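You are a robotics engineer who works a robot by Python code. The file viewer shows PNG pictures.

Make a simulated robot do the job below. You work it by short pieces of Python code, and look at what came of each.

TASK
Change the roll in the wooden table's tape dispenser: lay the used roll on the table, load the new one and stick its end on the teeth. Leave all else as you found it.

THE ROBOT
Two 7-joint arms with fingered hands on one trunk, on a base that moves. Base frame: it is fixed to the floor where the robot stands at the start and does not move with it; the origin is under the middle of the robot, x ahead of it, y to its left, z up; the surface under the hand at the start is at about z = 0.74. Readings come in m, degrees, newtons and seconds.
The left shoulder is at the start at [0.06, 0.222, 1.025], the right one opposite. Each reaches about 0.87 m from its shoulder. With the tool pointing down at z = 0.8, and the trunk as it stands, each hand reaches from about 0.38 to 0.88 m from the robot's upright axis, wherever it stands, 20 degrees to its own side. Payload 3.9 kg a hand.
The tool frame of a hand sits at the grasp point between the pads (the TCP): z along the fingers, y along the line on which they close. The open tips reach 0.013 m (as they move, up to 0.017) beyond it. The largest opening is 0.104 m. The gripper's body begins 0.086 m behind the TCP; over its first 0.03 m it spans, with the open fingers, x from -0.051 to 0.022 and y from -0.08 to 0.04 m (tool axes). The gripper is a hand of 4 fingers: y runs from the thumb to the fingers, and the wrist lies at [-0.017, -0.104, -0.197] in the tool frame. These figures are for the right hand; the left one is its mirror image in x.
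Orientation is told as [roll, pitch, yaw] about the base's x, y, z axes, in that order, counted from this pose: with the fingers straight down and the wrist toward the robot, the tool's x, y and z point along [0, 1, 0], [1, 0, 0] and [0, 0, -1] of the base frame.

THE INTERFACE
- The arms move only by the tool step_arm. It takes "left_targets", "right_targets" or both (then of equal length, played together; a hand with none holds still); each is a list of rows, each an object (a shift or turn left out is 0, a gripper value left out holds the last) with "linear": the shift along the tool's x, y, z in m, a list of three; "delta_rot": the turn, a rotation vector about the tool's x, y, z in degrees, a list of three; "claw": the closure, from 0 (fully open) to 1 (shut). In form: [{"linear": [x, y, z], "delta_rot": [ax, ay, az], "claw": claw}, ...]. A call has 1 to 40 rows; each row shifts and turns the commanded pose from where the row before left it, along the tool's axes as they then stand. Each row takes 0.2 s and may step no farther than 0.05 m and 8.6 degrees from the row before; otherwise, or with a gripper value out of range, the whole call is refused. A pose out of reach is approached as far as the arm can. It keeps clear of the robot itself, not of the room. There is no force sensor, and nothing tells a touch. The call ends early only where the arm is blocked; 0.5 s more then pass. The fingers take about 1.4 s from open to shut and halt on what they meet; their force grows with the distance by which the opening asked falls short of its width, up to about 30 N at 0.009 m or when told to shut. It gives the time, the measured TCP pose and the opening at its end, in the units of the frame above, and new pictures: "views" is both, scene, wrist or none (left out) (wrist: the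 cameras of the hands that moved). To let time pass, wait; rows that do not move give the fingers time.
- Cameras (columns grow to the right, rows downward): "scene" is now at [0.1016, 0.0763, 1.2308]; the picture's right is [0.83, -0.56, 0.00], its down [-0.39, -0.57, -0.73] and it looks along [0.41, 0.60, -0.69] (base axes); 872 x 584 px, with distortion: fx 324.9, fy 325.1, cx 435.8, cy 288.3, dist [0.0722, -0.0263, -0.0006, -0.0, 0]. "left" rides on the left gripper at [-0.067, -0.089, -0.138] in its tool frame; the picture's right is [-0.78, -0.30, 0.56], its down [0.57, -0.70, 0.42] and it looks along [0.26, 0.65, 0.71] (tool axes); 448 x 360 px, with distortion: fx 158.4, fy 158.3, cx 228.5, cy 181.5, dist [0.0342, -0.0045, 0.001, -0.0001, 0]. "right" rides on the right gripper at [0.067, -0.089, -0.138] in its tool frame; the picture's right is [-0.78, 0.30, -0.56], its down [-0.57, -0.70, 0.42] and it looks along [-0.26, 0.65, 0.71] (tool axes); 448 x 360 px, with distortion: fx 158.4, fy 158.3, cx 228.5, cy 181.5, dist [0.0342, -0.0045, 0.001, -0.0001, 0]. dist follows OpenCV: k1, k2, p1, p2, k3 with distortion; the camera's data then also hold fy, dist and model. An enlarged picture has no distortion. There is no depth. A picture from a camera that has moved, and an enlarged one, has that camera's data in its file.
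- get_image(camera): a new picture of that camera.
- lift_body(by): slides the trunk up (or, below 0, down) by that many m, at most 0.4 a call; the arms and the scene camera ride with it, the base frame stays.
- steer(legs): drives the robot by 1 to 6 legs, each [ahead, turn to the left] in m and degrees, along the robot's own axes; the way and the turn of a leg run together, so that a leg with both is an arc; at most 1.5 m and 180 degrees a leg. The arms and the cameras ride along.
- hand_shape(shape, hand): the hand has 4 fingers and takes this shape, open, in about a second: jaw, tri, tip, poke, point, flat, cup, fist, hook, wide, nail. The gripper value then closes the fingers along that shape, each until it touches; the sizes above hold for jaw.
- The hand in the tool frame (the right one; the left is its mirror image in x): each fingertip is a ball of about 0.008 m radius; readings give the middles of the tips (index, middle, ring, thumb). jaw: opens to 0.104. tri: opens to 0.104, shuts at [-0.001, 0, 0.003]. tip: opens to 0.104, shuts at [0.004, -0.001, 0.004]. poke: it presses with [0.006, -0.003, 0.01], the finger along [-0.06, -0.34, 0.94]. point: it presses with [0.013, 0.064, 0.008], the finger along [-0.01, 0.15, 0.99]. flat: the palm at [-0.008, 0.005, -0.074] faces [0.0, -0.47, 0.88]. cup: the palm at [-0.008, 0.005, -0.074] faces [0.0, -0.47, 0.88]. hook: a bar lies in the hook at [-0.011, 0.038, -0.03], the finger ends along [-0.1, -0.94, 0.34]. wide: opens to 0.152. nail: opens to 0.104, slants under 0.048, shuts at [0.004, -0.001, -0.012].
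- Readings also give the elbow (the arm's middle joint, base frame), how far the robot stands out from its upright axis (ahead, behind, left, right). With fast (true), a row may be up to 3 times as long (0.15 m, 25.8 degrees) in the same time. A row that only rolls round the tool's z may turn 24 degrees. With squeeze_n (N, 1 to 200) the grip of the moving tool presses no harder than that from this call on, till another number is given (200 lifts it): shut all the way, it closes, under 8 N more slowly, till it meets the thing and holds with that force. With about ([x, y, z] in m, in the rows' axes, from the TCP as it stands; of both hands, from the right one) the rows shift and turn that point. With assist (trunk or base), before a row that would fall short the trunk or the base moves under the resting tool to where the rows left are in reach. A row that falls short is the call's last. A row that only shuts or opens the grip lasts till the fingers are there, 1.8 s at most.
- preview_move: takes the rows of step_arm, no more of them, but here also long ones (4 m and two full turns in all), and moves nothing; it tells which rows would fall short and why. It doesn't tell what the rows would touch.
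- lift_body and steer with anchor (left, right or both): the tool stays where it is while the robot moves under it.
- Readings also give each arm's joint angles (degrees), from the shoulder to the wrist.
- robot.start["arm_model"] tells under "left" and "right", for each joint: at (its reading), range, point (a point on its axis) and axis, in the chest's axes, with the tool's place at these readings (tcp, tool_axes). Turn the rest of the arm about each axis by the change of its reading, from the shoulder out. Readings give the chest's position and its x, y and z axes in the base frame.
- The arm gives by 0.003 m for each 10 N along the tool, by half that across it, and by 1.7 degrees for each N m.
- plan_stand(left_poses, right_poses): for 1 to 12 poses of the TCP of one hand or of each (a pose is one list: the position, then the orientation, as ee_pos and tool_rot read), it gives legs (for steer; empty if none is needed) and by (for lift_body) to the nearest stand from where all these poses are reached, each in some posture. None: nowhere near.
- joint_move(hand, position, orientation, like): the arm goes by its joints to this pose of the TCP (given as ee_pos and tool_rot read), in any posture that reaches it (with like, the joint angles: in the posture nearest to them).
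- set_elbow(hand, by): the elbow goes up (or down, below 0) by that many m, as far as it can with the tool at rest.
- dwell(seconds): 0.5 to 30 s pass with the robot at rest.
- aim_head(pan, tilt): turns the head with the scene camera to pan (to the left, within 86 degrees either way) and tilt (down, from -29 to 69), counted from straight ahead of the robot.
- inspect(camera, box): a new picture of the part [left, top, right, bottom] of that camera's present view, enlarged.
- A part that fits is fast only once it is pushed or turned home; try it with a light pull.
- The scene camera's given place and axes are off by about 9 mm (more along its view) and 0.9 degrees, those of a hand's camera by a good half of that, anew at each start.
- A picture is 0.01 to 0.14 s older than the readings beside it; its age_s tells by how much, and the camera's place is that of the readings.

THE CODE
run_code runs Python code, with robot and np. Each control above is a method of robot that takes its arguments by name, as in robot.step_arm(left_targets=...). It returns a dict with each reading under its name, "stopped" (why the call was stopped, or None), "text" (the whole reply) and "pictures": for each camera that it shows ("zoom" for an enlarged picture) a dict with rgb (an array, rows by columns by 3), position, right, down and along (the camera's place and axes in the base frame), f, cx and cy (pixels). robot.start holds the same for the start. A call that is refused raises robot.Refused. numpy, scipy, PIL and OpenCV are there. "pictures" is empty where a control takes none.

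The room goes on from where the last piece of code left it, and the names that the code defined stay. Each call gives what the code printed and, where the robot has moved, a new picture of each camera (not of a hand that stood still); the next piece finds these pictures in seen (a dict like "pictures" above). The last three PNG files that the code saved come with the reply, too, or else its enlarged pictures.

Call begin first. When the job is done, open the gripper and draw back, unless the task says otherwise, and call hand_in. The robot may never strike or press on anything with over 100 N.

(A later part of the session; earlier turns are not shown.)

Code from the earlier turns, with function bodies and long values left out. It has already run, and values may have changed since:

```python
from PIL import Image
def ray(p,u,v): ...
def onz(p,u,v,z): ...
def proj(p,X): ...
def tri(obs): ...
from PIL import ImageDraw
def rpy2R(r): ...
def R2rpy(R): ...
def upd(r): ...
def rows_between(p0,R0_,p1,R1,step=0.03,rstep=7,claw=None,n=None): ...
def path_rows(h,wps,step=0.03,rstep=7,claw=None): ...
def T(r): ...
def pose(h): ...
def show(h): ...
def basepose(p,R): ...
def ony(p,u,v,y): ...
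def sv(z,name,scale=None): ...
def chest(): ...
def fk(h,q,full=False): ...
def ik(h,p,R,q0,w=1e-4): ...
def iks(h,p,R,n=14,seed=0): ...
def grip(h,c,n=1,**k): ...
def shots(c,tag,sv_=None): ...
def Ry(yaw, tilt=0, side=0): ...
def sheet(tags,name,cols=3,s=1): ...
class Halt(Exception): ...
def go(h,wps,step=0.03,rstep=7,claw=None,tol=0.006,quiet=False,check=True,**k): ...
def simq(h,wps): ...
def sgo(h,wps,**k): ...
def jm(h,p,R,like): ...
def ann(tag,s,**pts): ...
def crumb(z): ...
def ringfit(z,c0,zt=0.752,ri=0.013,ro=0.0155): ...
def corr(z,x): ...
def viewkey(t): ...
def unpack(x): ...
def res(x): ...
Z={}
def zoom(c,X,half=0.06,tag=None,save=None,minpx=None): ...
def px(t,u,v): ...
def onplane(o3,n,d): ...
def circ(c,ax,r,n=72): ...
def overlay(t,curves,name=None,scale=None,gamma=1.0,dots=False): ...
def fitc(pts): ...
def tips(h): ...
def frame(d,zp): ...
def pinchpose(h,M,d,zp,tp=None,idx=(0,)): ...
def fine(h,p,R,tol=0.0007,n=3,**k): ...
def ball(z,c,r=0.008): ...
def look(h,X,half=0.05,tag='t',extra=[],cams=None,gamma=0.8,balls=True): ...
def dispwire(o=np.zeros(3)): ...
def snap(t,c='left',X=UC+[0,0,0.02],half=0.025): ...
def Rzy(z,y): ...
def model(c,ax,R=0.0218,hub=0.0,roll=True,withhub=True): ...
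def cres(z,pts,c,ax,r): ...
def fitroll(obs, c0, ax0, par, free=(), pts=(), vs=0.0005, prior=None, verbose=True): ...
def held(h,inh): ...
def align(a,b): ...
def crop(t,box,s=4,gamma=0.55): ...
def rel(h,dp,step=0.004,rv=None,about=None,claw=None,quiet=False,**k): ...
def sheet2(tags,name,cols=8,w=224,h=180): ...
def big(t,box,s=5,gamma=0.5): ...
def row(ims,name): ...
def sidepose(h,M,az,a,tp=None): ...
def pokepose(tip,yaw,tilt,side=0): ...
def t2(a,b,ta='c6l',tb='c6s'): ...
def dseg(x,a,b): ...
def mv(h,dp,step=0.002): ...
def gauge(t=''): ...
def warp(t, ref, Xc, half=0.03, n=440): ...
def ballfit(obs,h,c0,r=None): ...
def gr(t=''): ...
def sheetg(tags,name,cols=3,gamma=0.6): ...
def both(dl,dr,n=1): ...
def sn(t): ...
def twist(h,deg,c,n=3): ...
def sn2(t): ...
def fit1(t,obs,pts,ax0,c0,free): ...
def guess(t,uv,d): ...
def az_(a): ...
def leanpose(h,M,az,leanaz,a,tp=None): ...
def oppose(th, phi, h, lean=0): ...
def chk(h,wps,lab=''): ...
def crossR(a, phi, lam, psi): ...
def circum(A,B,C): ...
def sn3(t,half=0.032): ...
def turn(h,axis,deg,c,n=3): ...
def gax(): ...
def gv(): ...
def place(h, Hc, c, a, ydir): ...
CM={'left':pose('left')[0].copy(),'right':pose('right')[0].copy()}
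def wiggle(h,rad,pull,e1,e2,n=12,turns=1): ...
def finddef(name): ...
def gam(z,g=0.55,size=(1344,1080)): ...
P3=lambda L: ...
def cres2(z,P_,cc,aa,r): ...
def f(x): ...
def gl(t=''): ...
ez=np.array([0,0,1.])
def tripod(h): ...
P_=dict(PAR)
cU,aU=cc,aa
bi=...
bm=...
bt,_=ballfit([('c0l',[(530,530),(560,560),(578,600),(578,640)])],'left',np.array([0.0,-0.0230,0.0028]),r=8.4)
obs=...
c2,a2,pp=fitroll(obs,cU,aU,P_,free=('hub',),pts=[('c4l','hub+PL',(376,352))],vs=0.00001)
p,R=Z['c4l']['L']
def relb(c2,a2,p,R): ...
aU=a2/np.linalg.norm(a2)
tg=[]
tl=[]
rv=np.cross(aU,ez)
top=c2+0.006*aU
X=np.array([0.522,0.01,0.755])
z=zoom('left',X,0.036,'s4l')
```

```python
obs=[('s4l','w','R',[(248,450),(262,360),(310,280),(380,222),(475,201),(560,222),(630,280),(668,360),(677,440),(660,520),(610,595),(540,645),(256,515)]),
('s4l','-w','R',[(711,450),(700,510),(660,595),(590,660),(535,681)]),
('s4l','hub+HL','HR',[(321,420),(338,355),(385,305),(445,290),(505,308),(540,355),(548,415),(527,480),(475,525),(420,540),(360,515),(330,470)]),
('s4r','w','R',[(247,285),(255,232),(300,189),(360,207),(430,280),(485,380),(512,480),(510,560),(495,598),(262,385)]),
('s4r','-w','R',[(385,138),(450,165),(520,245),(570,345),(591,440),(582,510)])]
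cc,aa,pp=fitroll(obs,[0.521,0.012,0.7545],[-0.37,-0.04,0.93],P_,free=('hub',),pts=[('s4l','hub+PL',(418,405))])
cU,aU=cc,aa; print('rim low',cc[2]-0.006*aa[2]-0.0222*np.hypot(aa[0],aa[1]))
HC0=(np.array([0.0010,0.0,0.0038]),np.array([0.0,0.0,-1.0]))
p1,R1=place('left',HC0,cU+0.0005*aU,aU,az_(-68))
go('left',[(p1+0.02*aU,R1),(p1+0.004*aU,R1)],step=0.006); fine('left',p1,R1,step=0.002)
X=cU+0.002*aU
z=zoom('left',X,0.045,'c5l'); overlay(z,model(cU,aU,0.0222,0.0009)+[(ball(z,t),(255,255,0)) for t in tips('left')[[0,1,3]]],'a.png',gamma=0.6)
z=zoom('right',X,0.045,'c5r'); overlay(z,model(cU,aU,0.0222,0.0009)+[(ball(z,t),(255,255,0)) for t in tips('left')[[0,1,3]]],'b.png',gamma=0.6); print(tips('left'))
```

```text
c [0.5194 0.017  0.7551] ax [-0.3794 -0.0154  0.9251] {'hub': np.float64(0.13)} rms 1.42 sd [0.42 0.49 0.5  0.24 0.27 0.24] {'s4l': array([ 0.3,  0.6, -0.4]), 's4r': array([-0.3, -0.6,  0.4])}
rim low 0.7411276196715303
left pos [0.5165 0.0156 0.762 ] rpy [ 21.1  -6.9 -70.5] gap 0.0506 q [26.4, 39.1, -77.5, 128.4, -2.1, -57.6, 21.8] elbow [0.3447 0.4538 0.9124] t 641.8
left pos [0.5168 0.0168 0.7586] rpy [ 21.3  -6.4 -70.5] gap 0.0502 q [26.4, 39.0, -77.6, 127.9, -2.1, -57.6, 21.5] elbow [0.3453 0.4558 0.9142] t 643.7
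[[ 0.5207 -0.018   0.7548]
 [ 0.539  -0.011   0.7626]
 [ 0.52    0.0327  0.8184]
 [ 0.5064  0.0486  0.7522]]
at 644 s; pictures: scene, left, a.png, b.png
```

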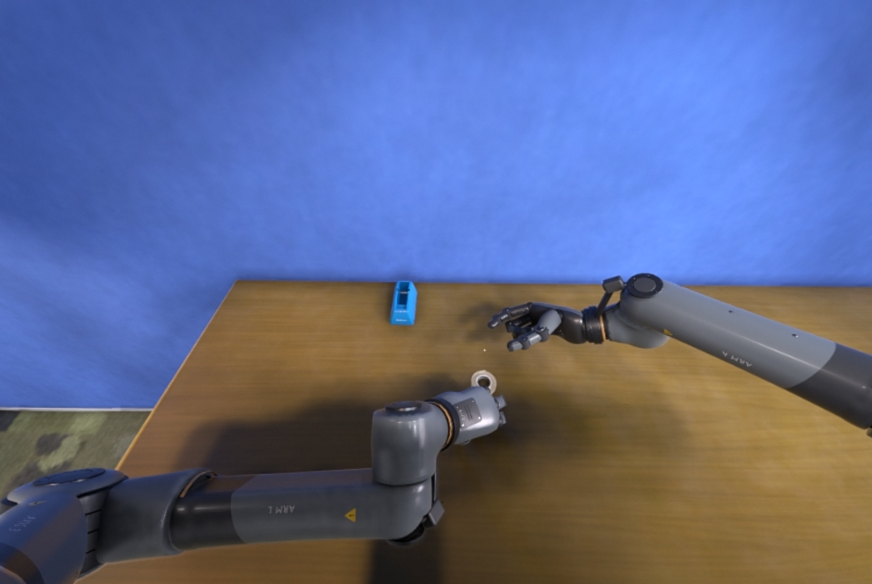

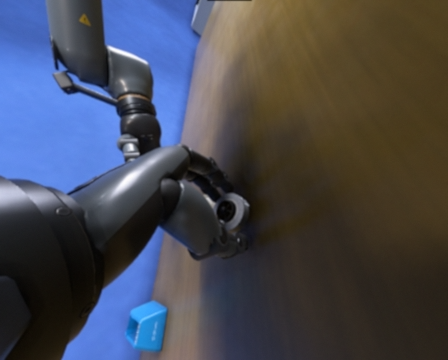

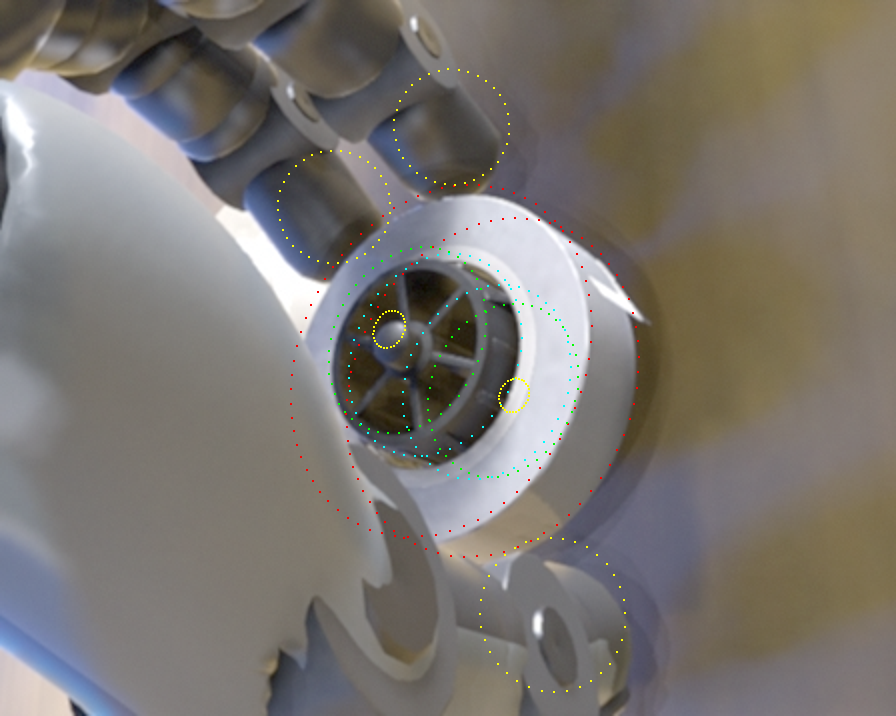

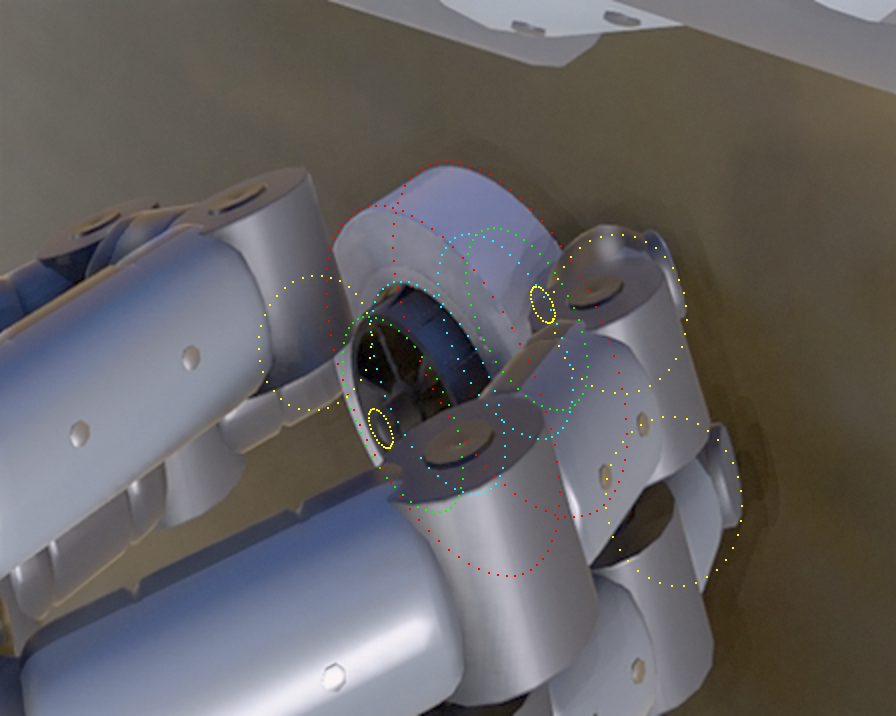

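```python
grip('left',1.0,1,squeeze_n=5); show('left'); grip('left',1.0,1,squeeze_n=14); show('left')
rel('left',[0,0,0.02],step=0.004)
p,R=pose('left'); c,ax=held('left',HC0)
z=zoom('left',c,0.036,'c6l'); overlay(z,model(c,ax,0.0222,0.0009),'a.png',gamma=0.6)
print([np.round(R.T@(t-p),4) for t in tips('left')])
```

```text
left pos [0.5168 0.0169 0.7588] rpy [ 21.2  -6.3 -70.5] gap 0.0384 q [26.4, 39.0, -77.6, 128.0, -2.1, -57.6, 21.5] elbow [0.3453 0.4558 0.9142] t 644.8
left pos [0.5169 0.0169 0.7586] rpy [ 21.2  -6.3 -70.5] gap 0.0369 q [26.4, 39.0, -77.6, 127.9, -2.1, -57.6, 21.5] elbow [0.3453 0.4558 0.9142] t 645.6
left pos [0.5159 0.0167 0.7783] rpy [ 21.2  -6.3 -70.5] gap 0.0362 q [27.7, 39.4, -76.6, 130.9, 0.0, -60.4, 21.0] elbow [0.3528 0.4564 0.9178] t 647.0
[array([-0.009 ,  0.0261,  0.0043]), array([0.0108, 0.0259, 0.0042]), array([ 0.0301, -0.0047, -0.0641]), array([-0.0003, -0.0268,  0.0032])]
at 647 s; pictures: scene, left, a.png
```

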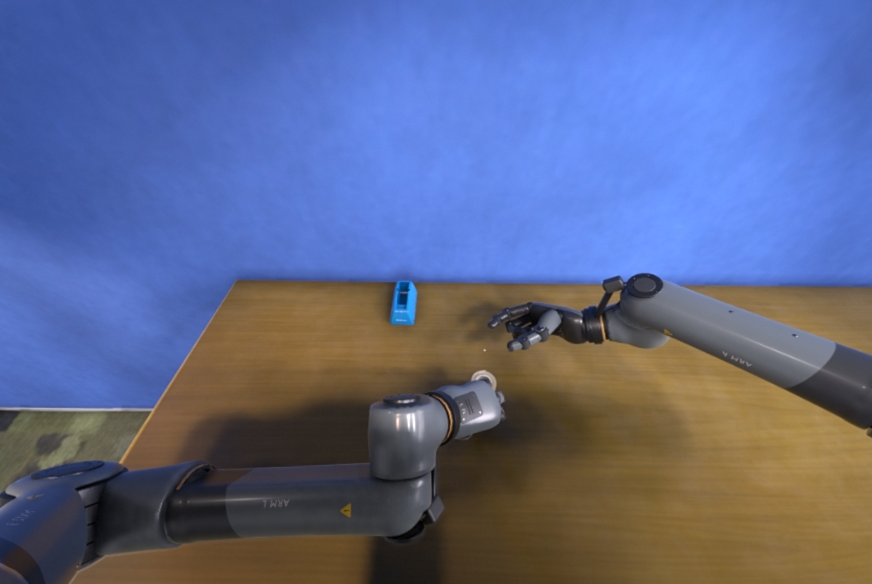

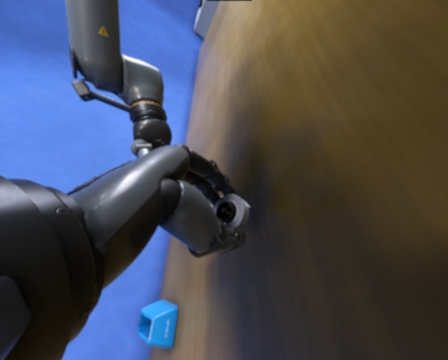

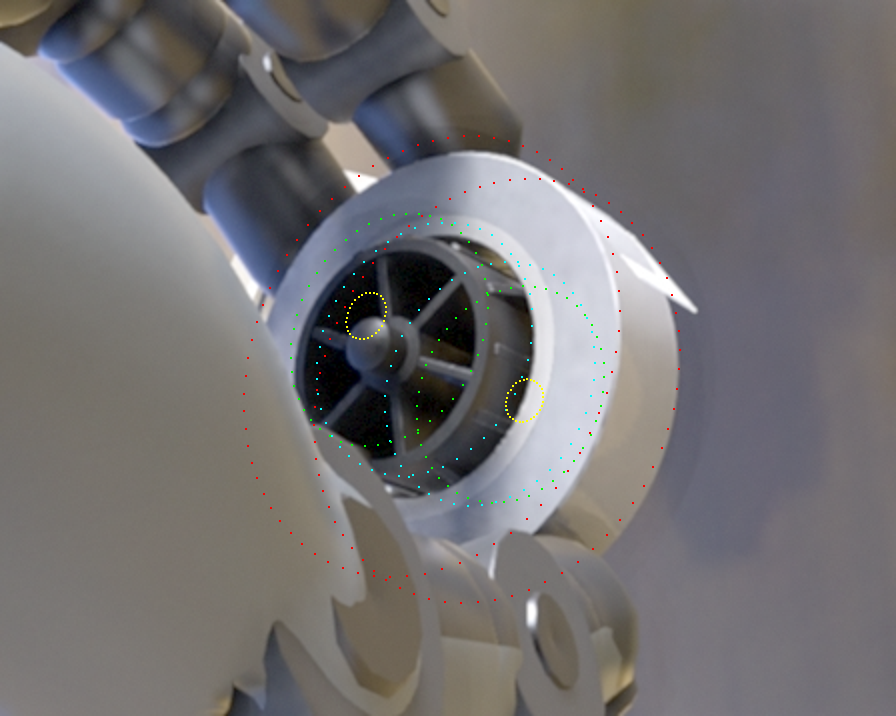

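```python
pL,RL=pose('left')
go('left',[(pL+[0,0.02,0.06],RL),(np.array([0.60,0.09,0.90]),Ry(-50,5))],step=0.02)
p,R=pose('right'); go('right',[(np.array([0.675,-0.035,0.812]),R)],step=0.02)
p,R=pose('right'); camR=p+R@np.array([0.067,-0.089,-0.138])
w=[(np.array([0.665,0.0,0.935]),Ry(-40,8)),(camR+np.array([0.0,0.075,-0.008]),Ry(-20,5))]; chk('left',w); go('left',w,step=0.02)
c,ax=held('left',HC0)
z=zoom('right',c+ax*0.003,0.02,'q1',minpx=22); gam(z).save('a.png')
```

```text
left pos [0.5998 0.0903 0.8995] rpy [ -0.1  -5.3 -50. ] gap 0.0362 q [35.2, 50.0, -46.2, 136.3, 44.4, -68.9, 28.7] elbow [0.3795 0.4925 0.9798] t 649.4
right pos [ 0.6739 -0.0355  0.8123] rpy [77.2 25.4 18.5] gap 0.0509 q [34.3, 63.1, -49.3, 92.6, 136.6, -44.1, 21.4] elbow [ 0.36   -0.3719  1.0215] t 650.4
 left [ 63.  14. -62. 100.  26. -87.  66.] err 0.0 elb [0.49 0.29 1.01] maxflex 128.0 min|q6| 73.0
left pos [ 0.6736 -0.0874  0.9293] rpy [  0.2  -4.9 -19.9] gap 0.0363 q [61.2, 11.8, -60.0, 99.7, 23.8, -88.7, 63.4] elbow [0.4828 0.2871 0.9964] t 653.1
at 653 s; pictures: scene, right, left, a.png
```

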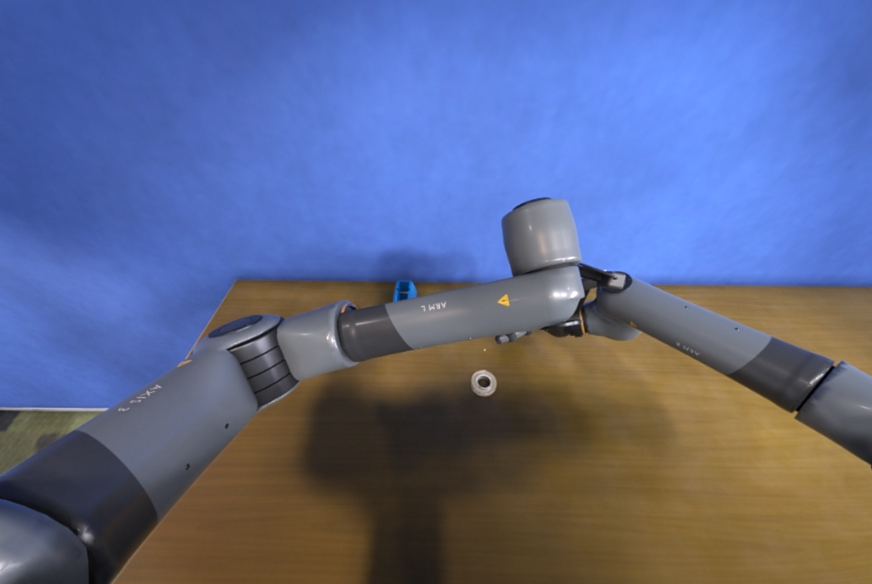

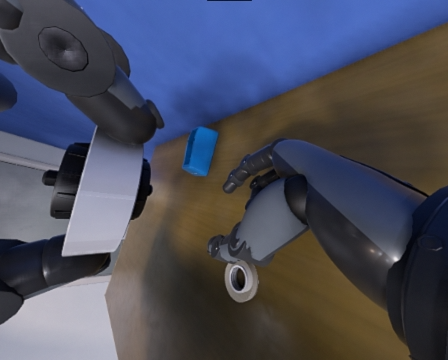

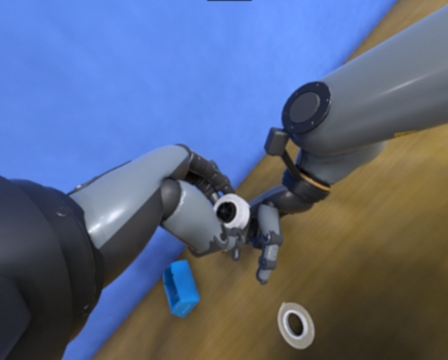

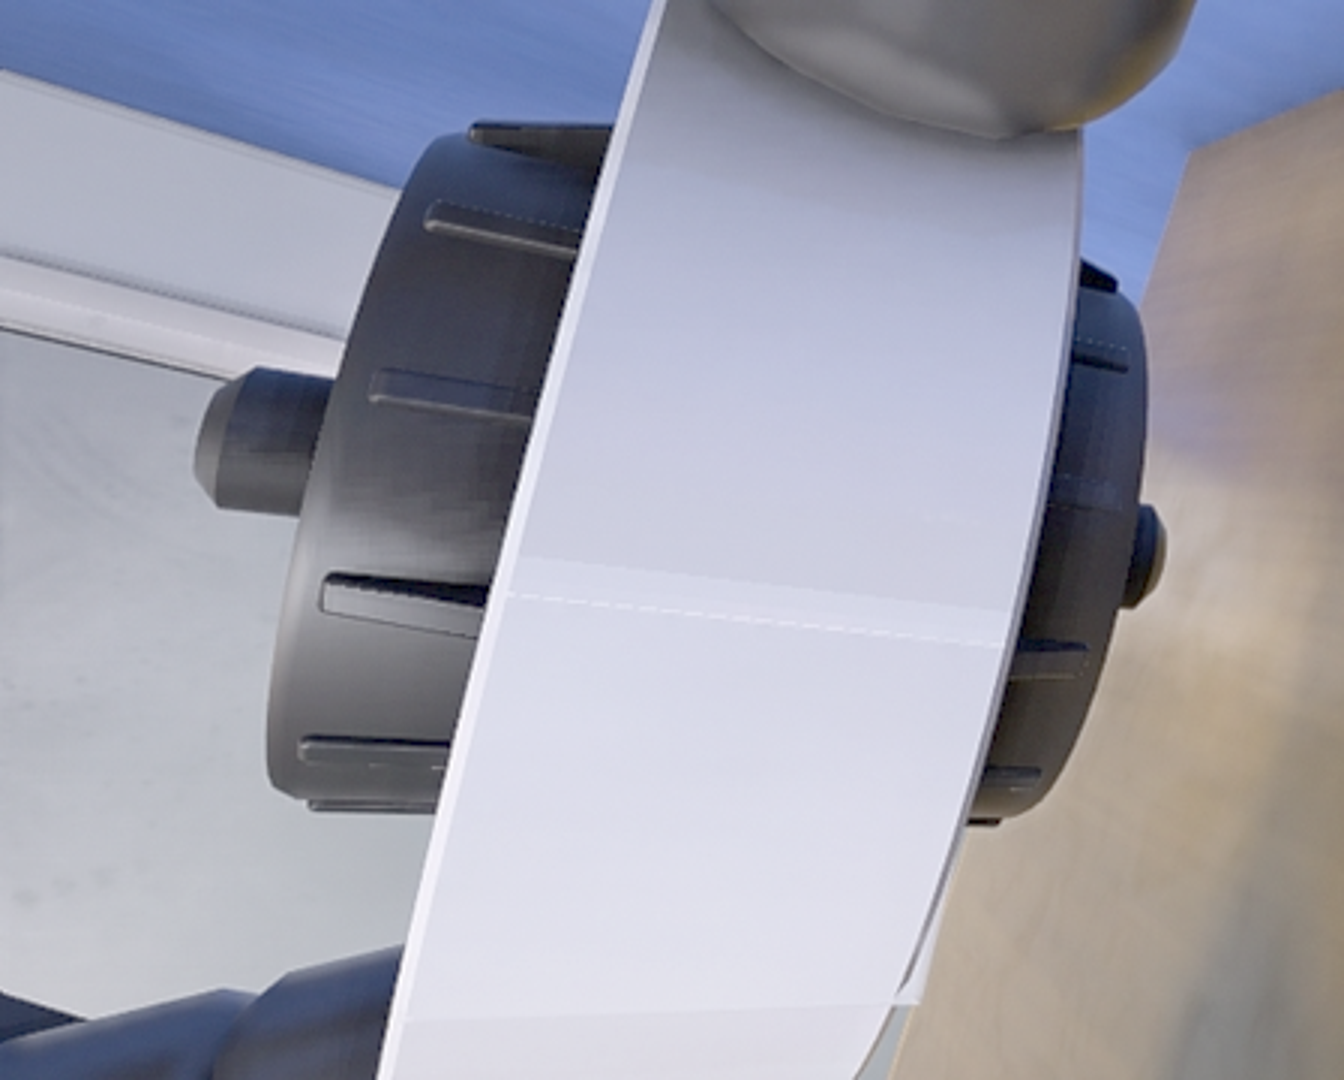

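```python
go('left',[(camR+np.array([0.0,0.068,-0.020]),Ry(-8,5))],step=0.01)
c,ax=held('left',HC0)
z=zoom('right',c+ax*0.008,0.017,'q2',minpx=22); gam(z).save('a.png')
go('left',[(camR+np.array([0.0,0.068,-0.040]),Ry(-25,5))],step=0.01)
c,ax=held('left',HC0)
z=zoom('right',c+ax*0.008,0.017,'q3',minpx=22); gam(z).save('b.png')
```

```text
left pos [ 0.6756 -0.0923  0.9165] rpy [-0.3 -5.  -8. ] gap 0.0363 q [65.7, 10.0, -65.5, 95.6, 23.7, -92.9, 78.1] elbow [0.4905 0.2748 1.015 ] t 654.0
left pos [ 0.6746 -0.0939  0.8976] rpy [  0.2  -4.7 -25.2] gap 0.0363 q [63.1, 15.4, -66.0, 98.9, 27.4, -79.7, 63.7] elbow [0.4891 0.3025 1.0094] t 655.0
at 655 s; pictures: scene, left, a.png, b.png
```

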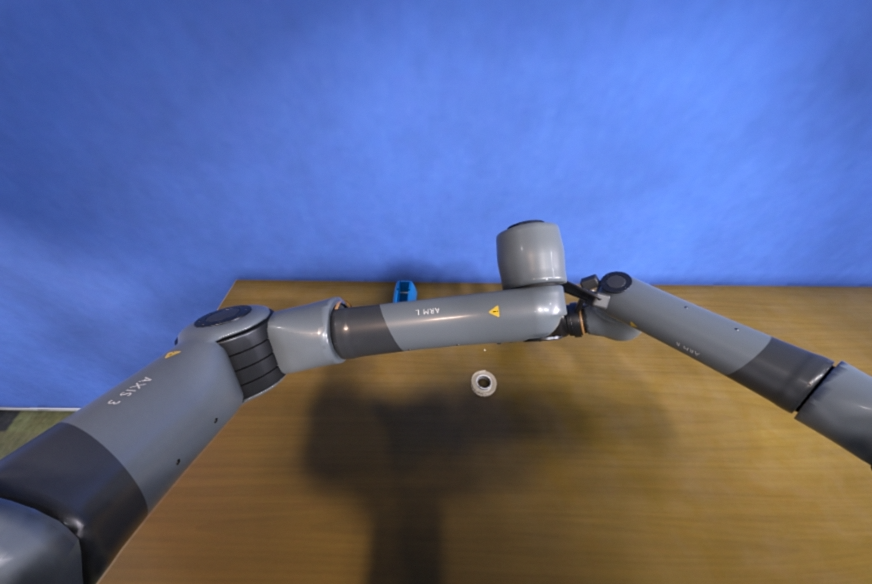

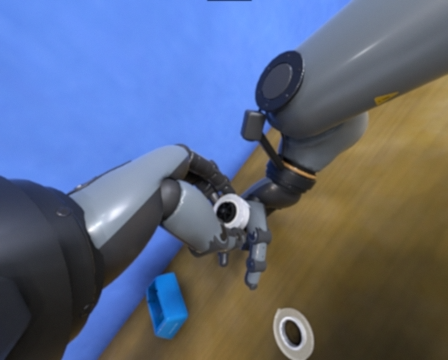

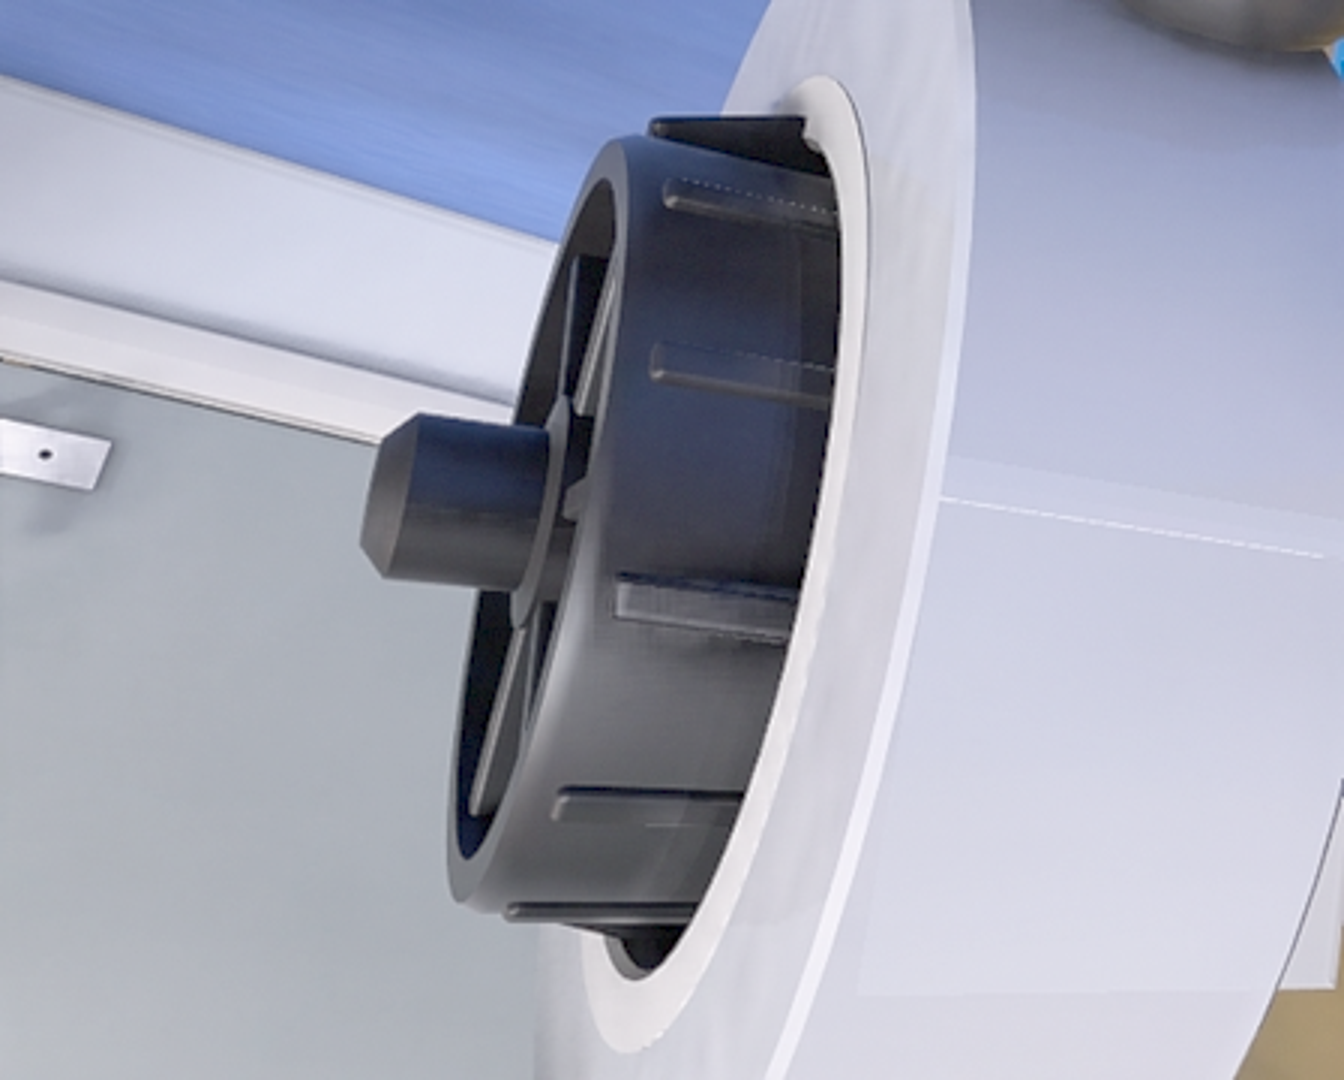

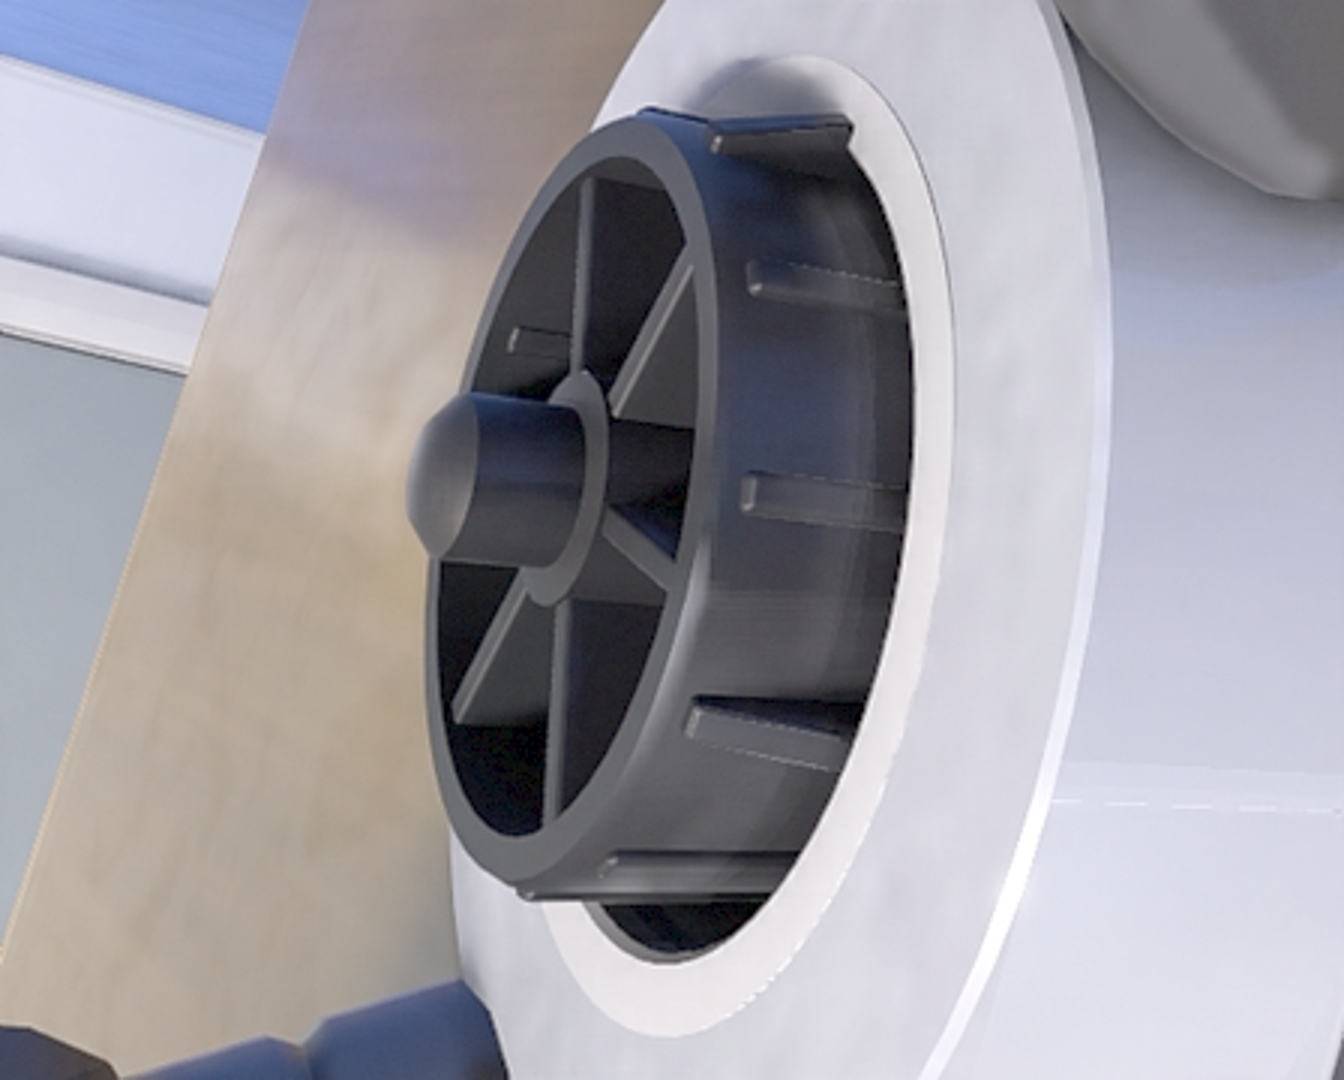

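```python
def G(t,g=0.5,size=(896,720)): 
    im=gam(Z[t],g,size); ImageDraw.Draw(im).text((3,3),t,fill=(255,255,0)); return im
def sh2(ts,name):
    sh=Image.new('RGB',(1792,720*((len(ts)+1)//2)))
    for i,t in enumerate(ts): sh.paste(G(t),(896*(i%2),720*(i//2)))
    sh.save(name)
sh2(['a8r','a8l','b1r','a8s'],'a.png')
sh2(['w0_l','w3_l','w4_l','y1l' if False else 'w6_l'],'b.png')
sh2(['h1_l','h3_l','p0_l','a0_l'],'c.png')
```

```text
at 655 s; pictures: a.png, b.png, c.png
```

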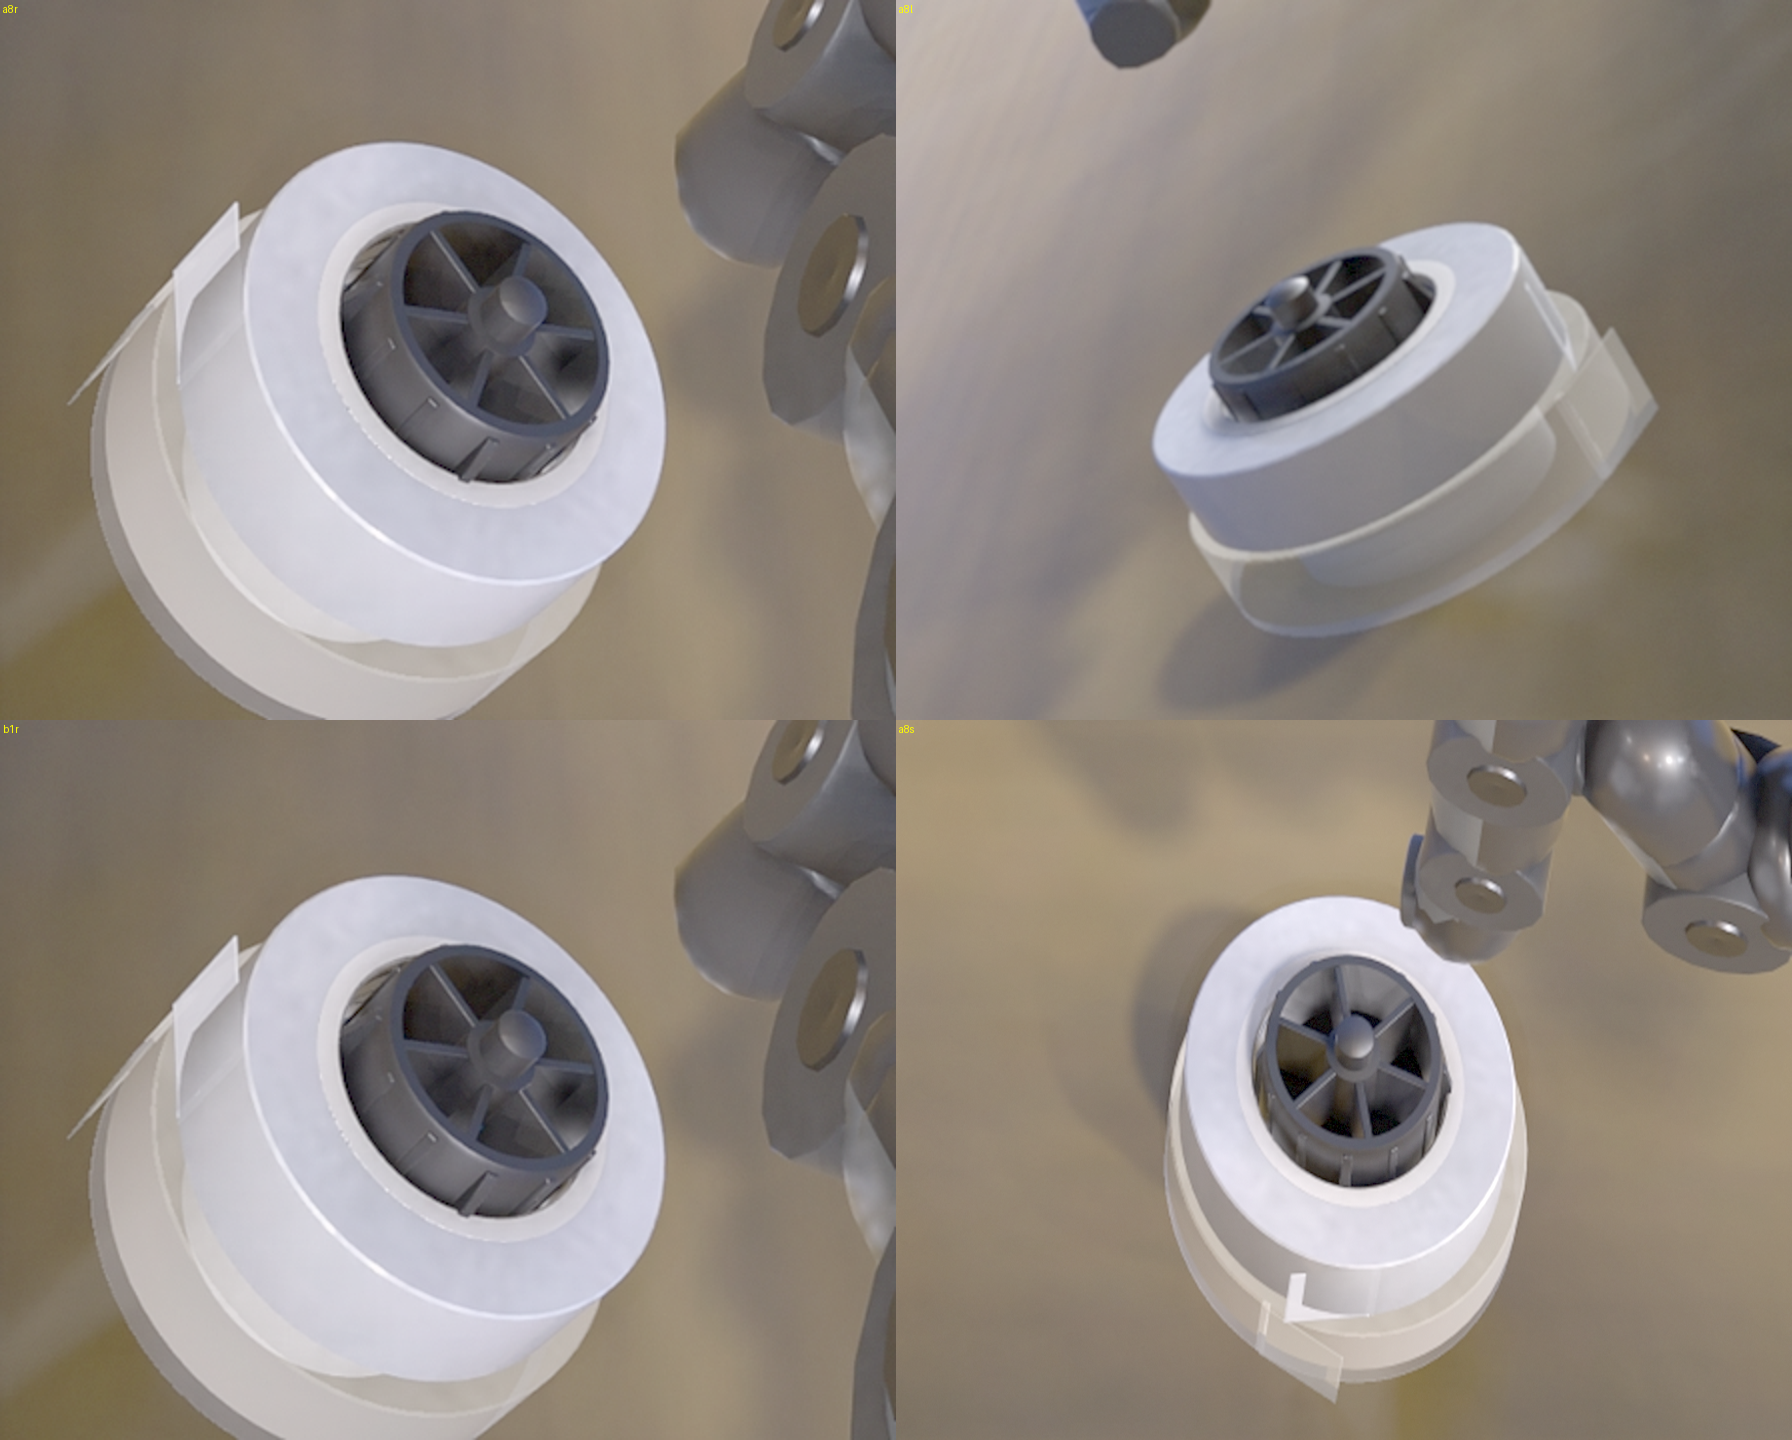

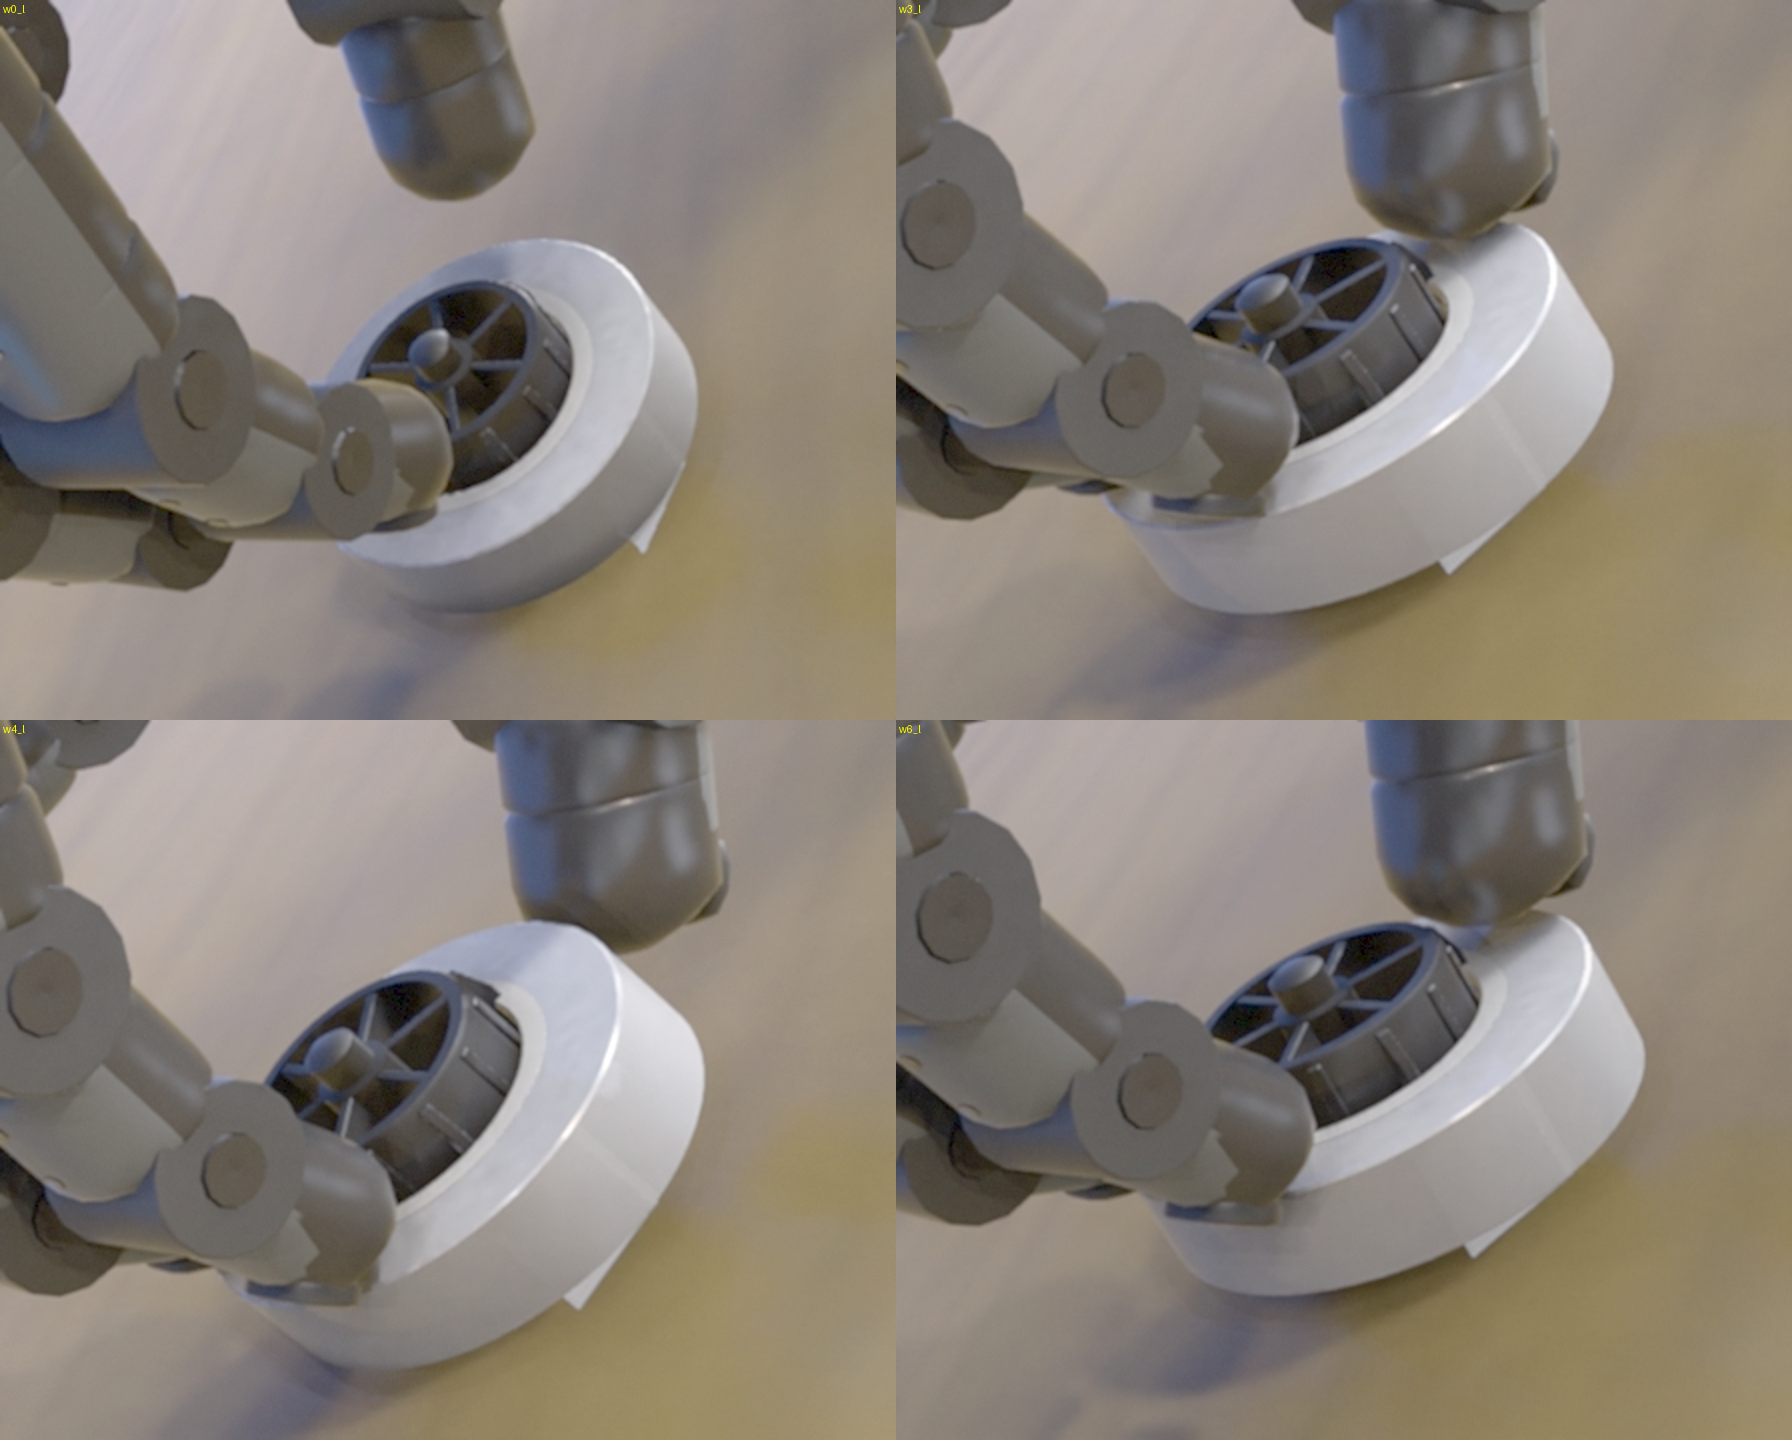

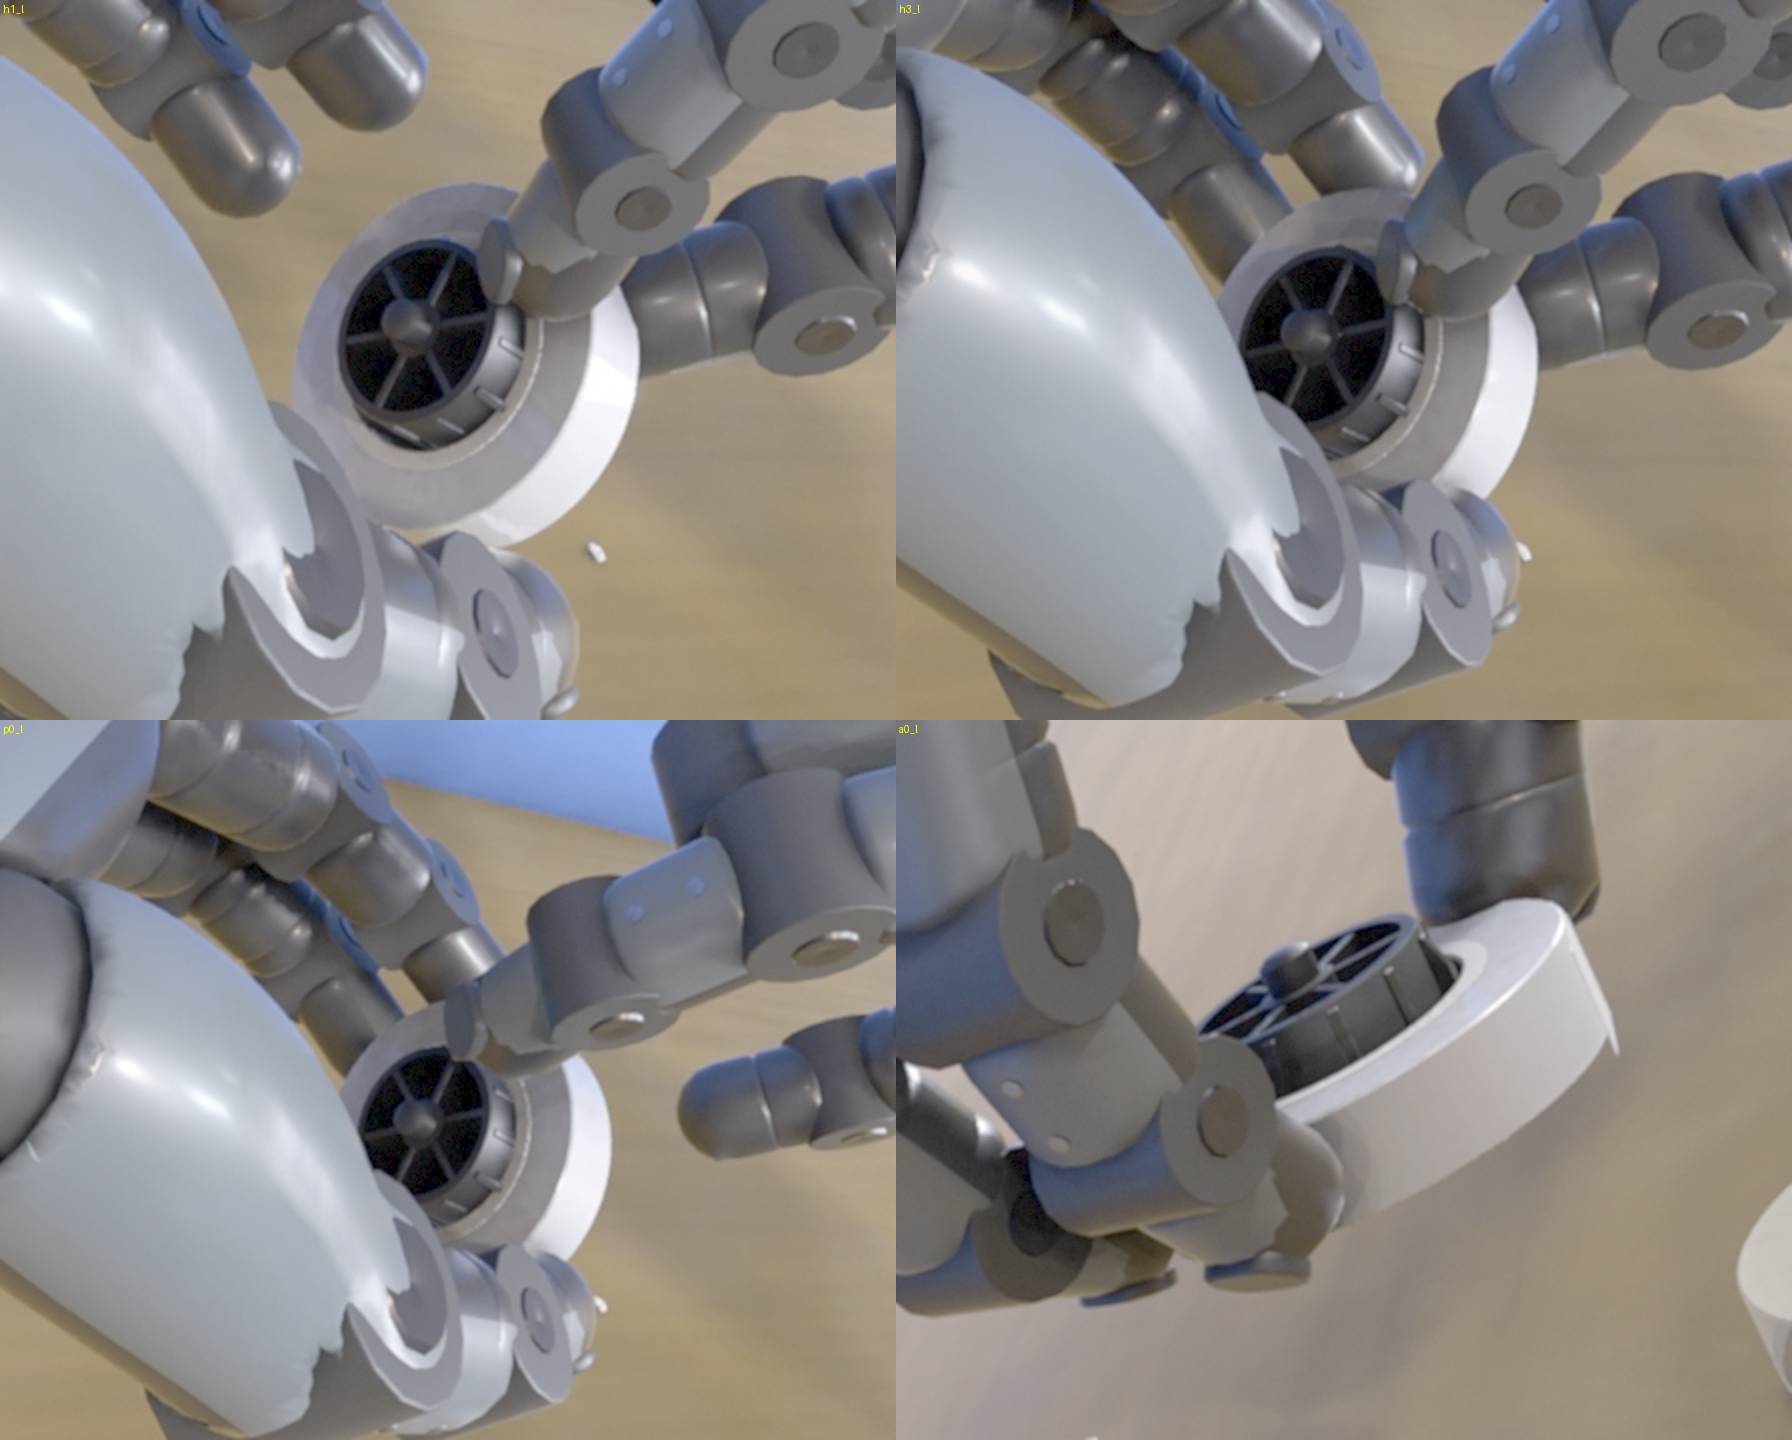

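```python
go('left',[(camR+np.array([-0.0015,0.0815,0.0105]),Ry(-35,5))],step=0.01)
c,ax=held('left',HC0)
z=zoom('right',c-ax*0.006,0.018,'q4',minpx=22); gam(z).save('a.png')
row([G('q0'),G('q4')],'b.png')
```

```text
left pos [ 0.6759 -0.0778  0.9469] rpy [ -0.1  -5.2 -34.9] gap 0.0363 q [65.4, 21.2, -60.3, 104.8, 36.9, -77.9, 53.0] elbow [0.4955 0.3273 1.0302] t 656.6
at 657 s; pictures: scene, left, a.png, b.png
```

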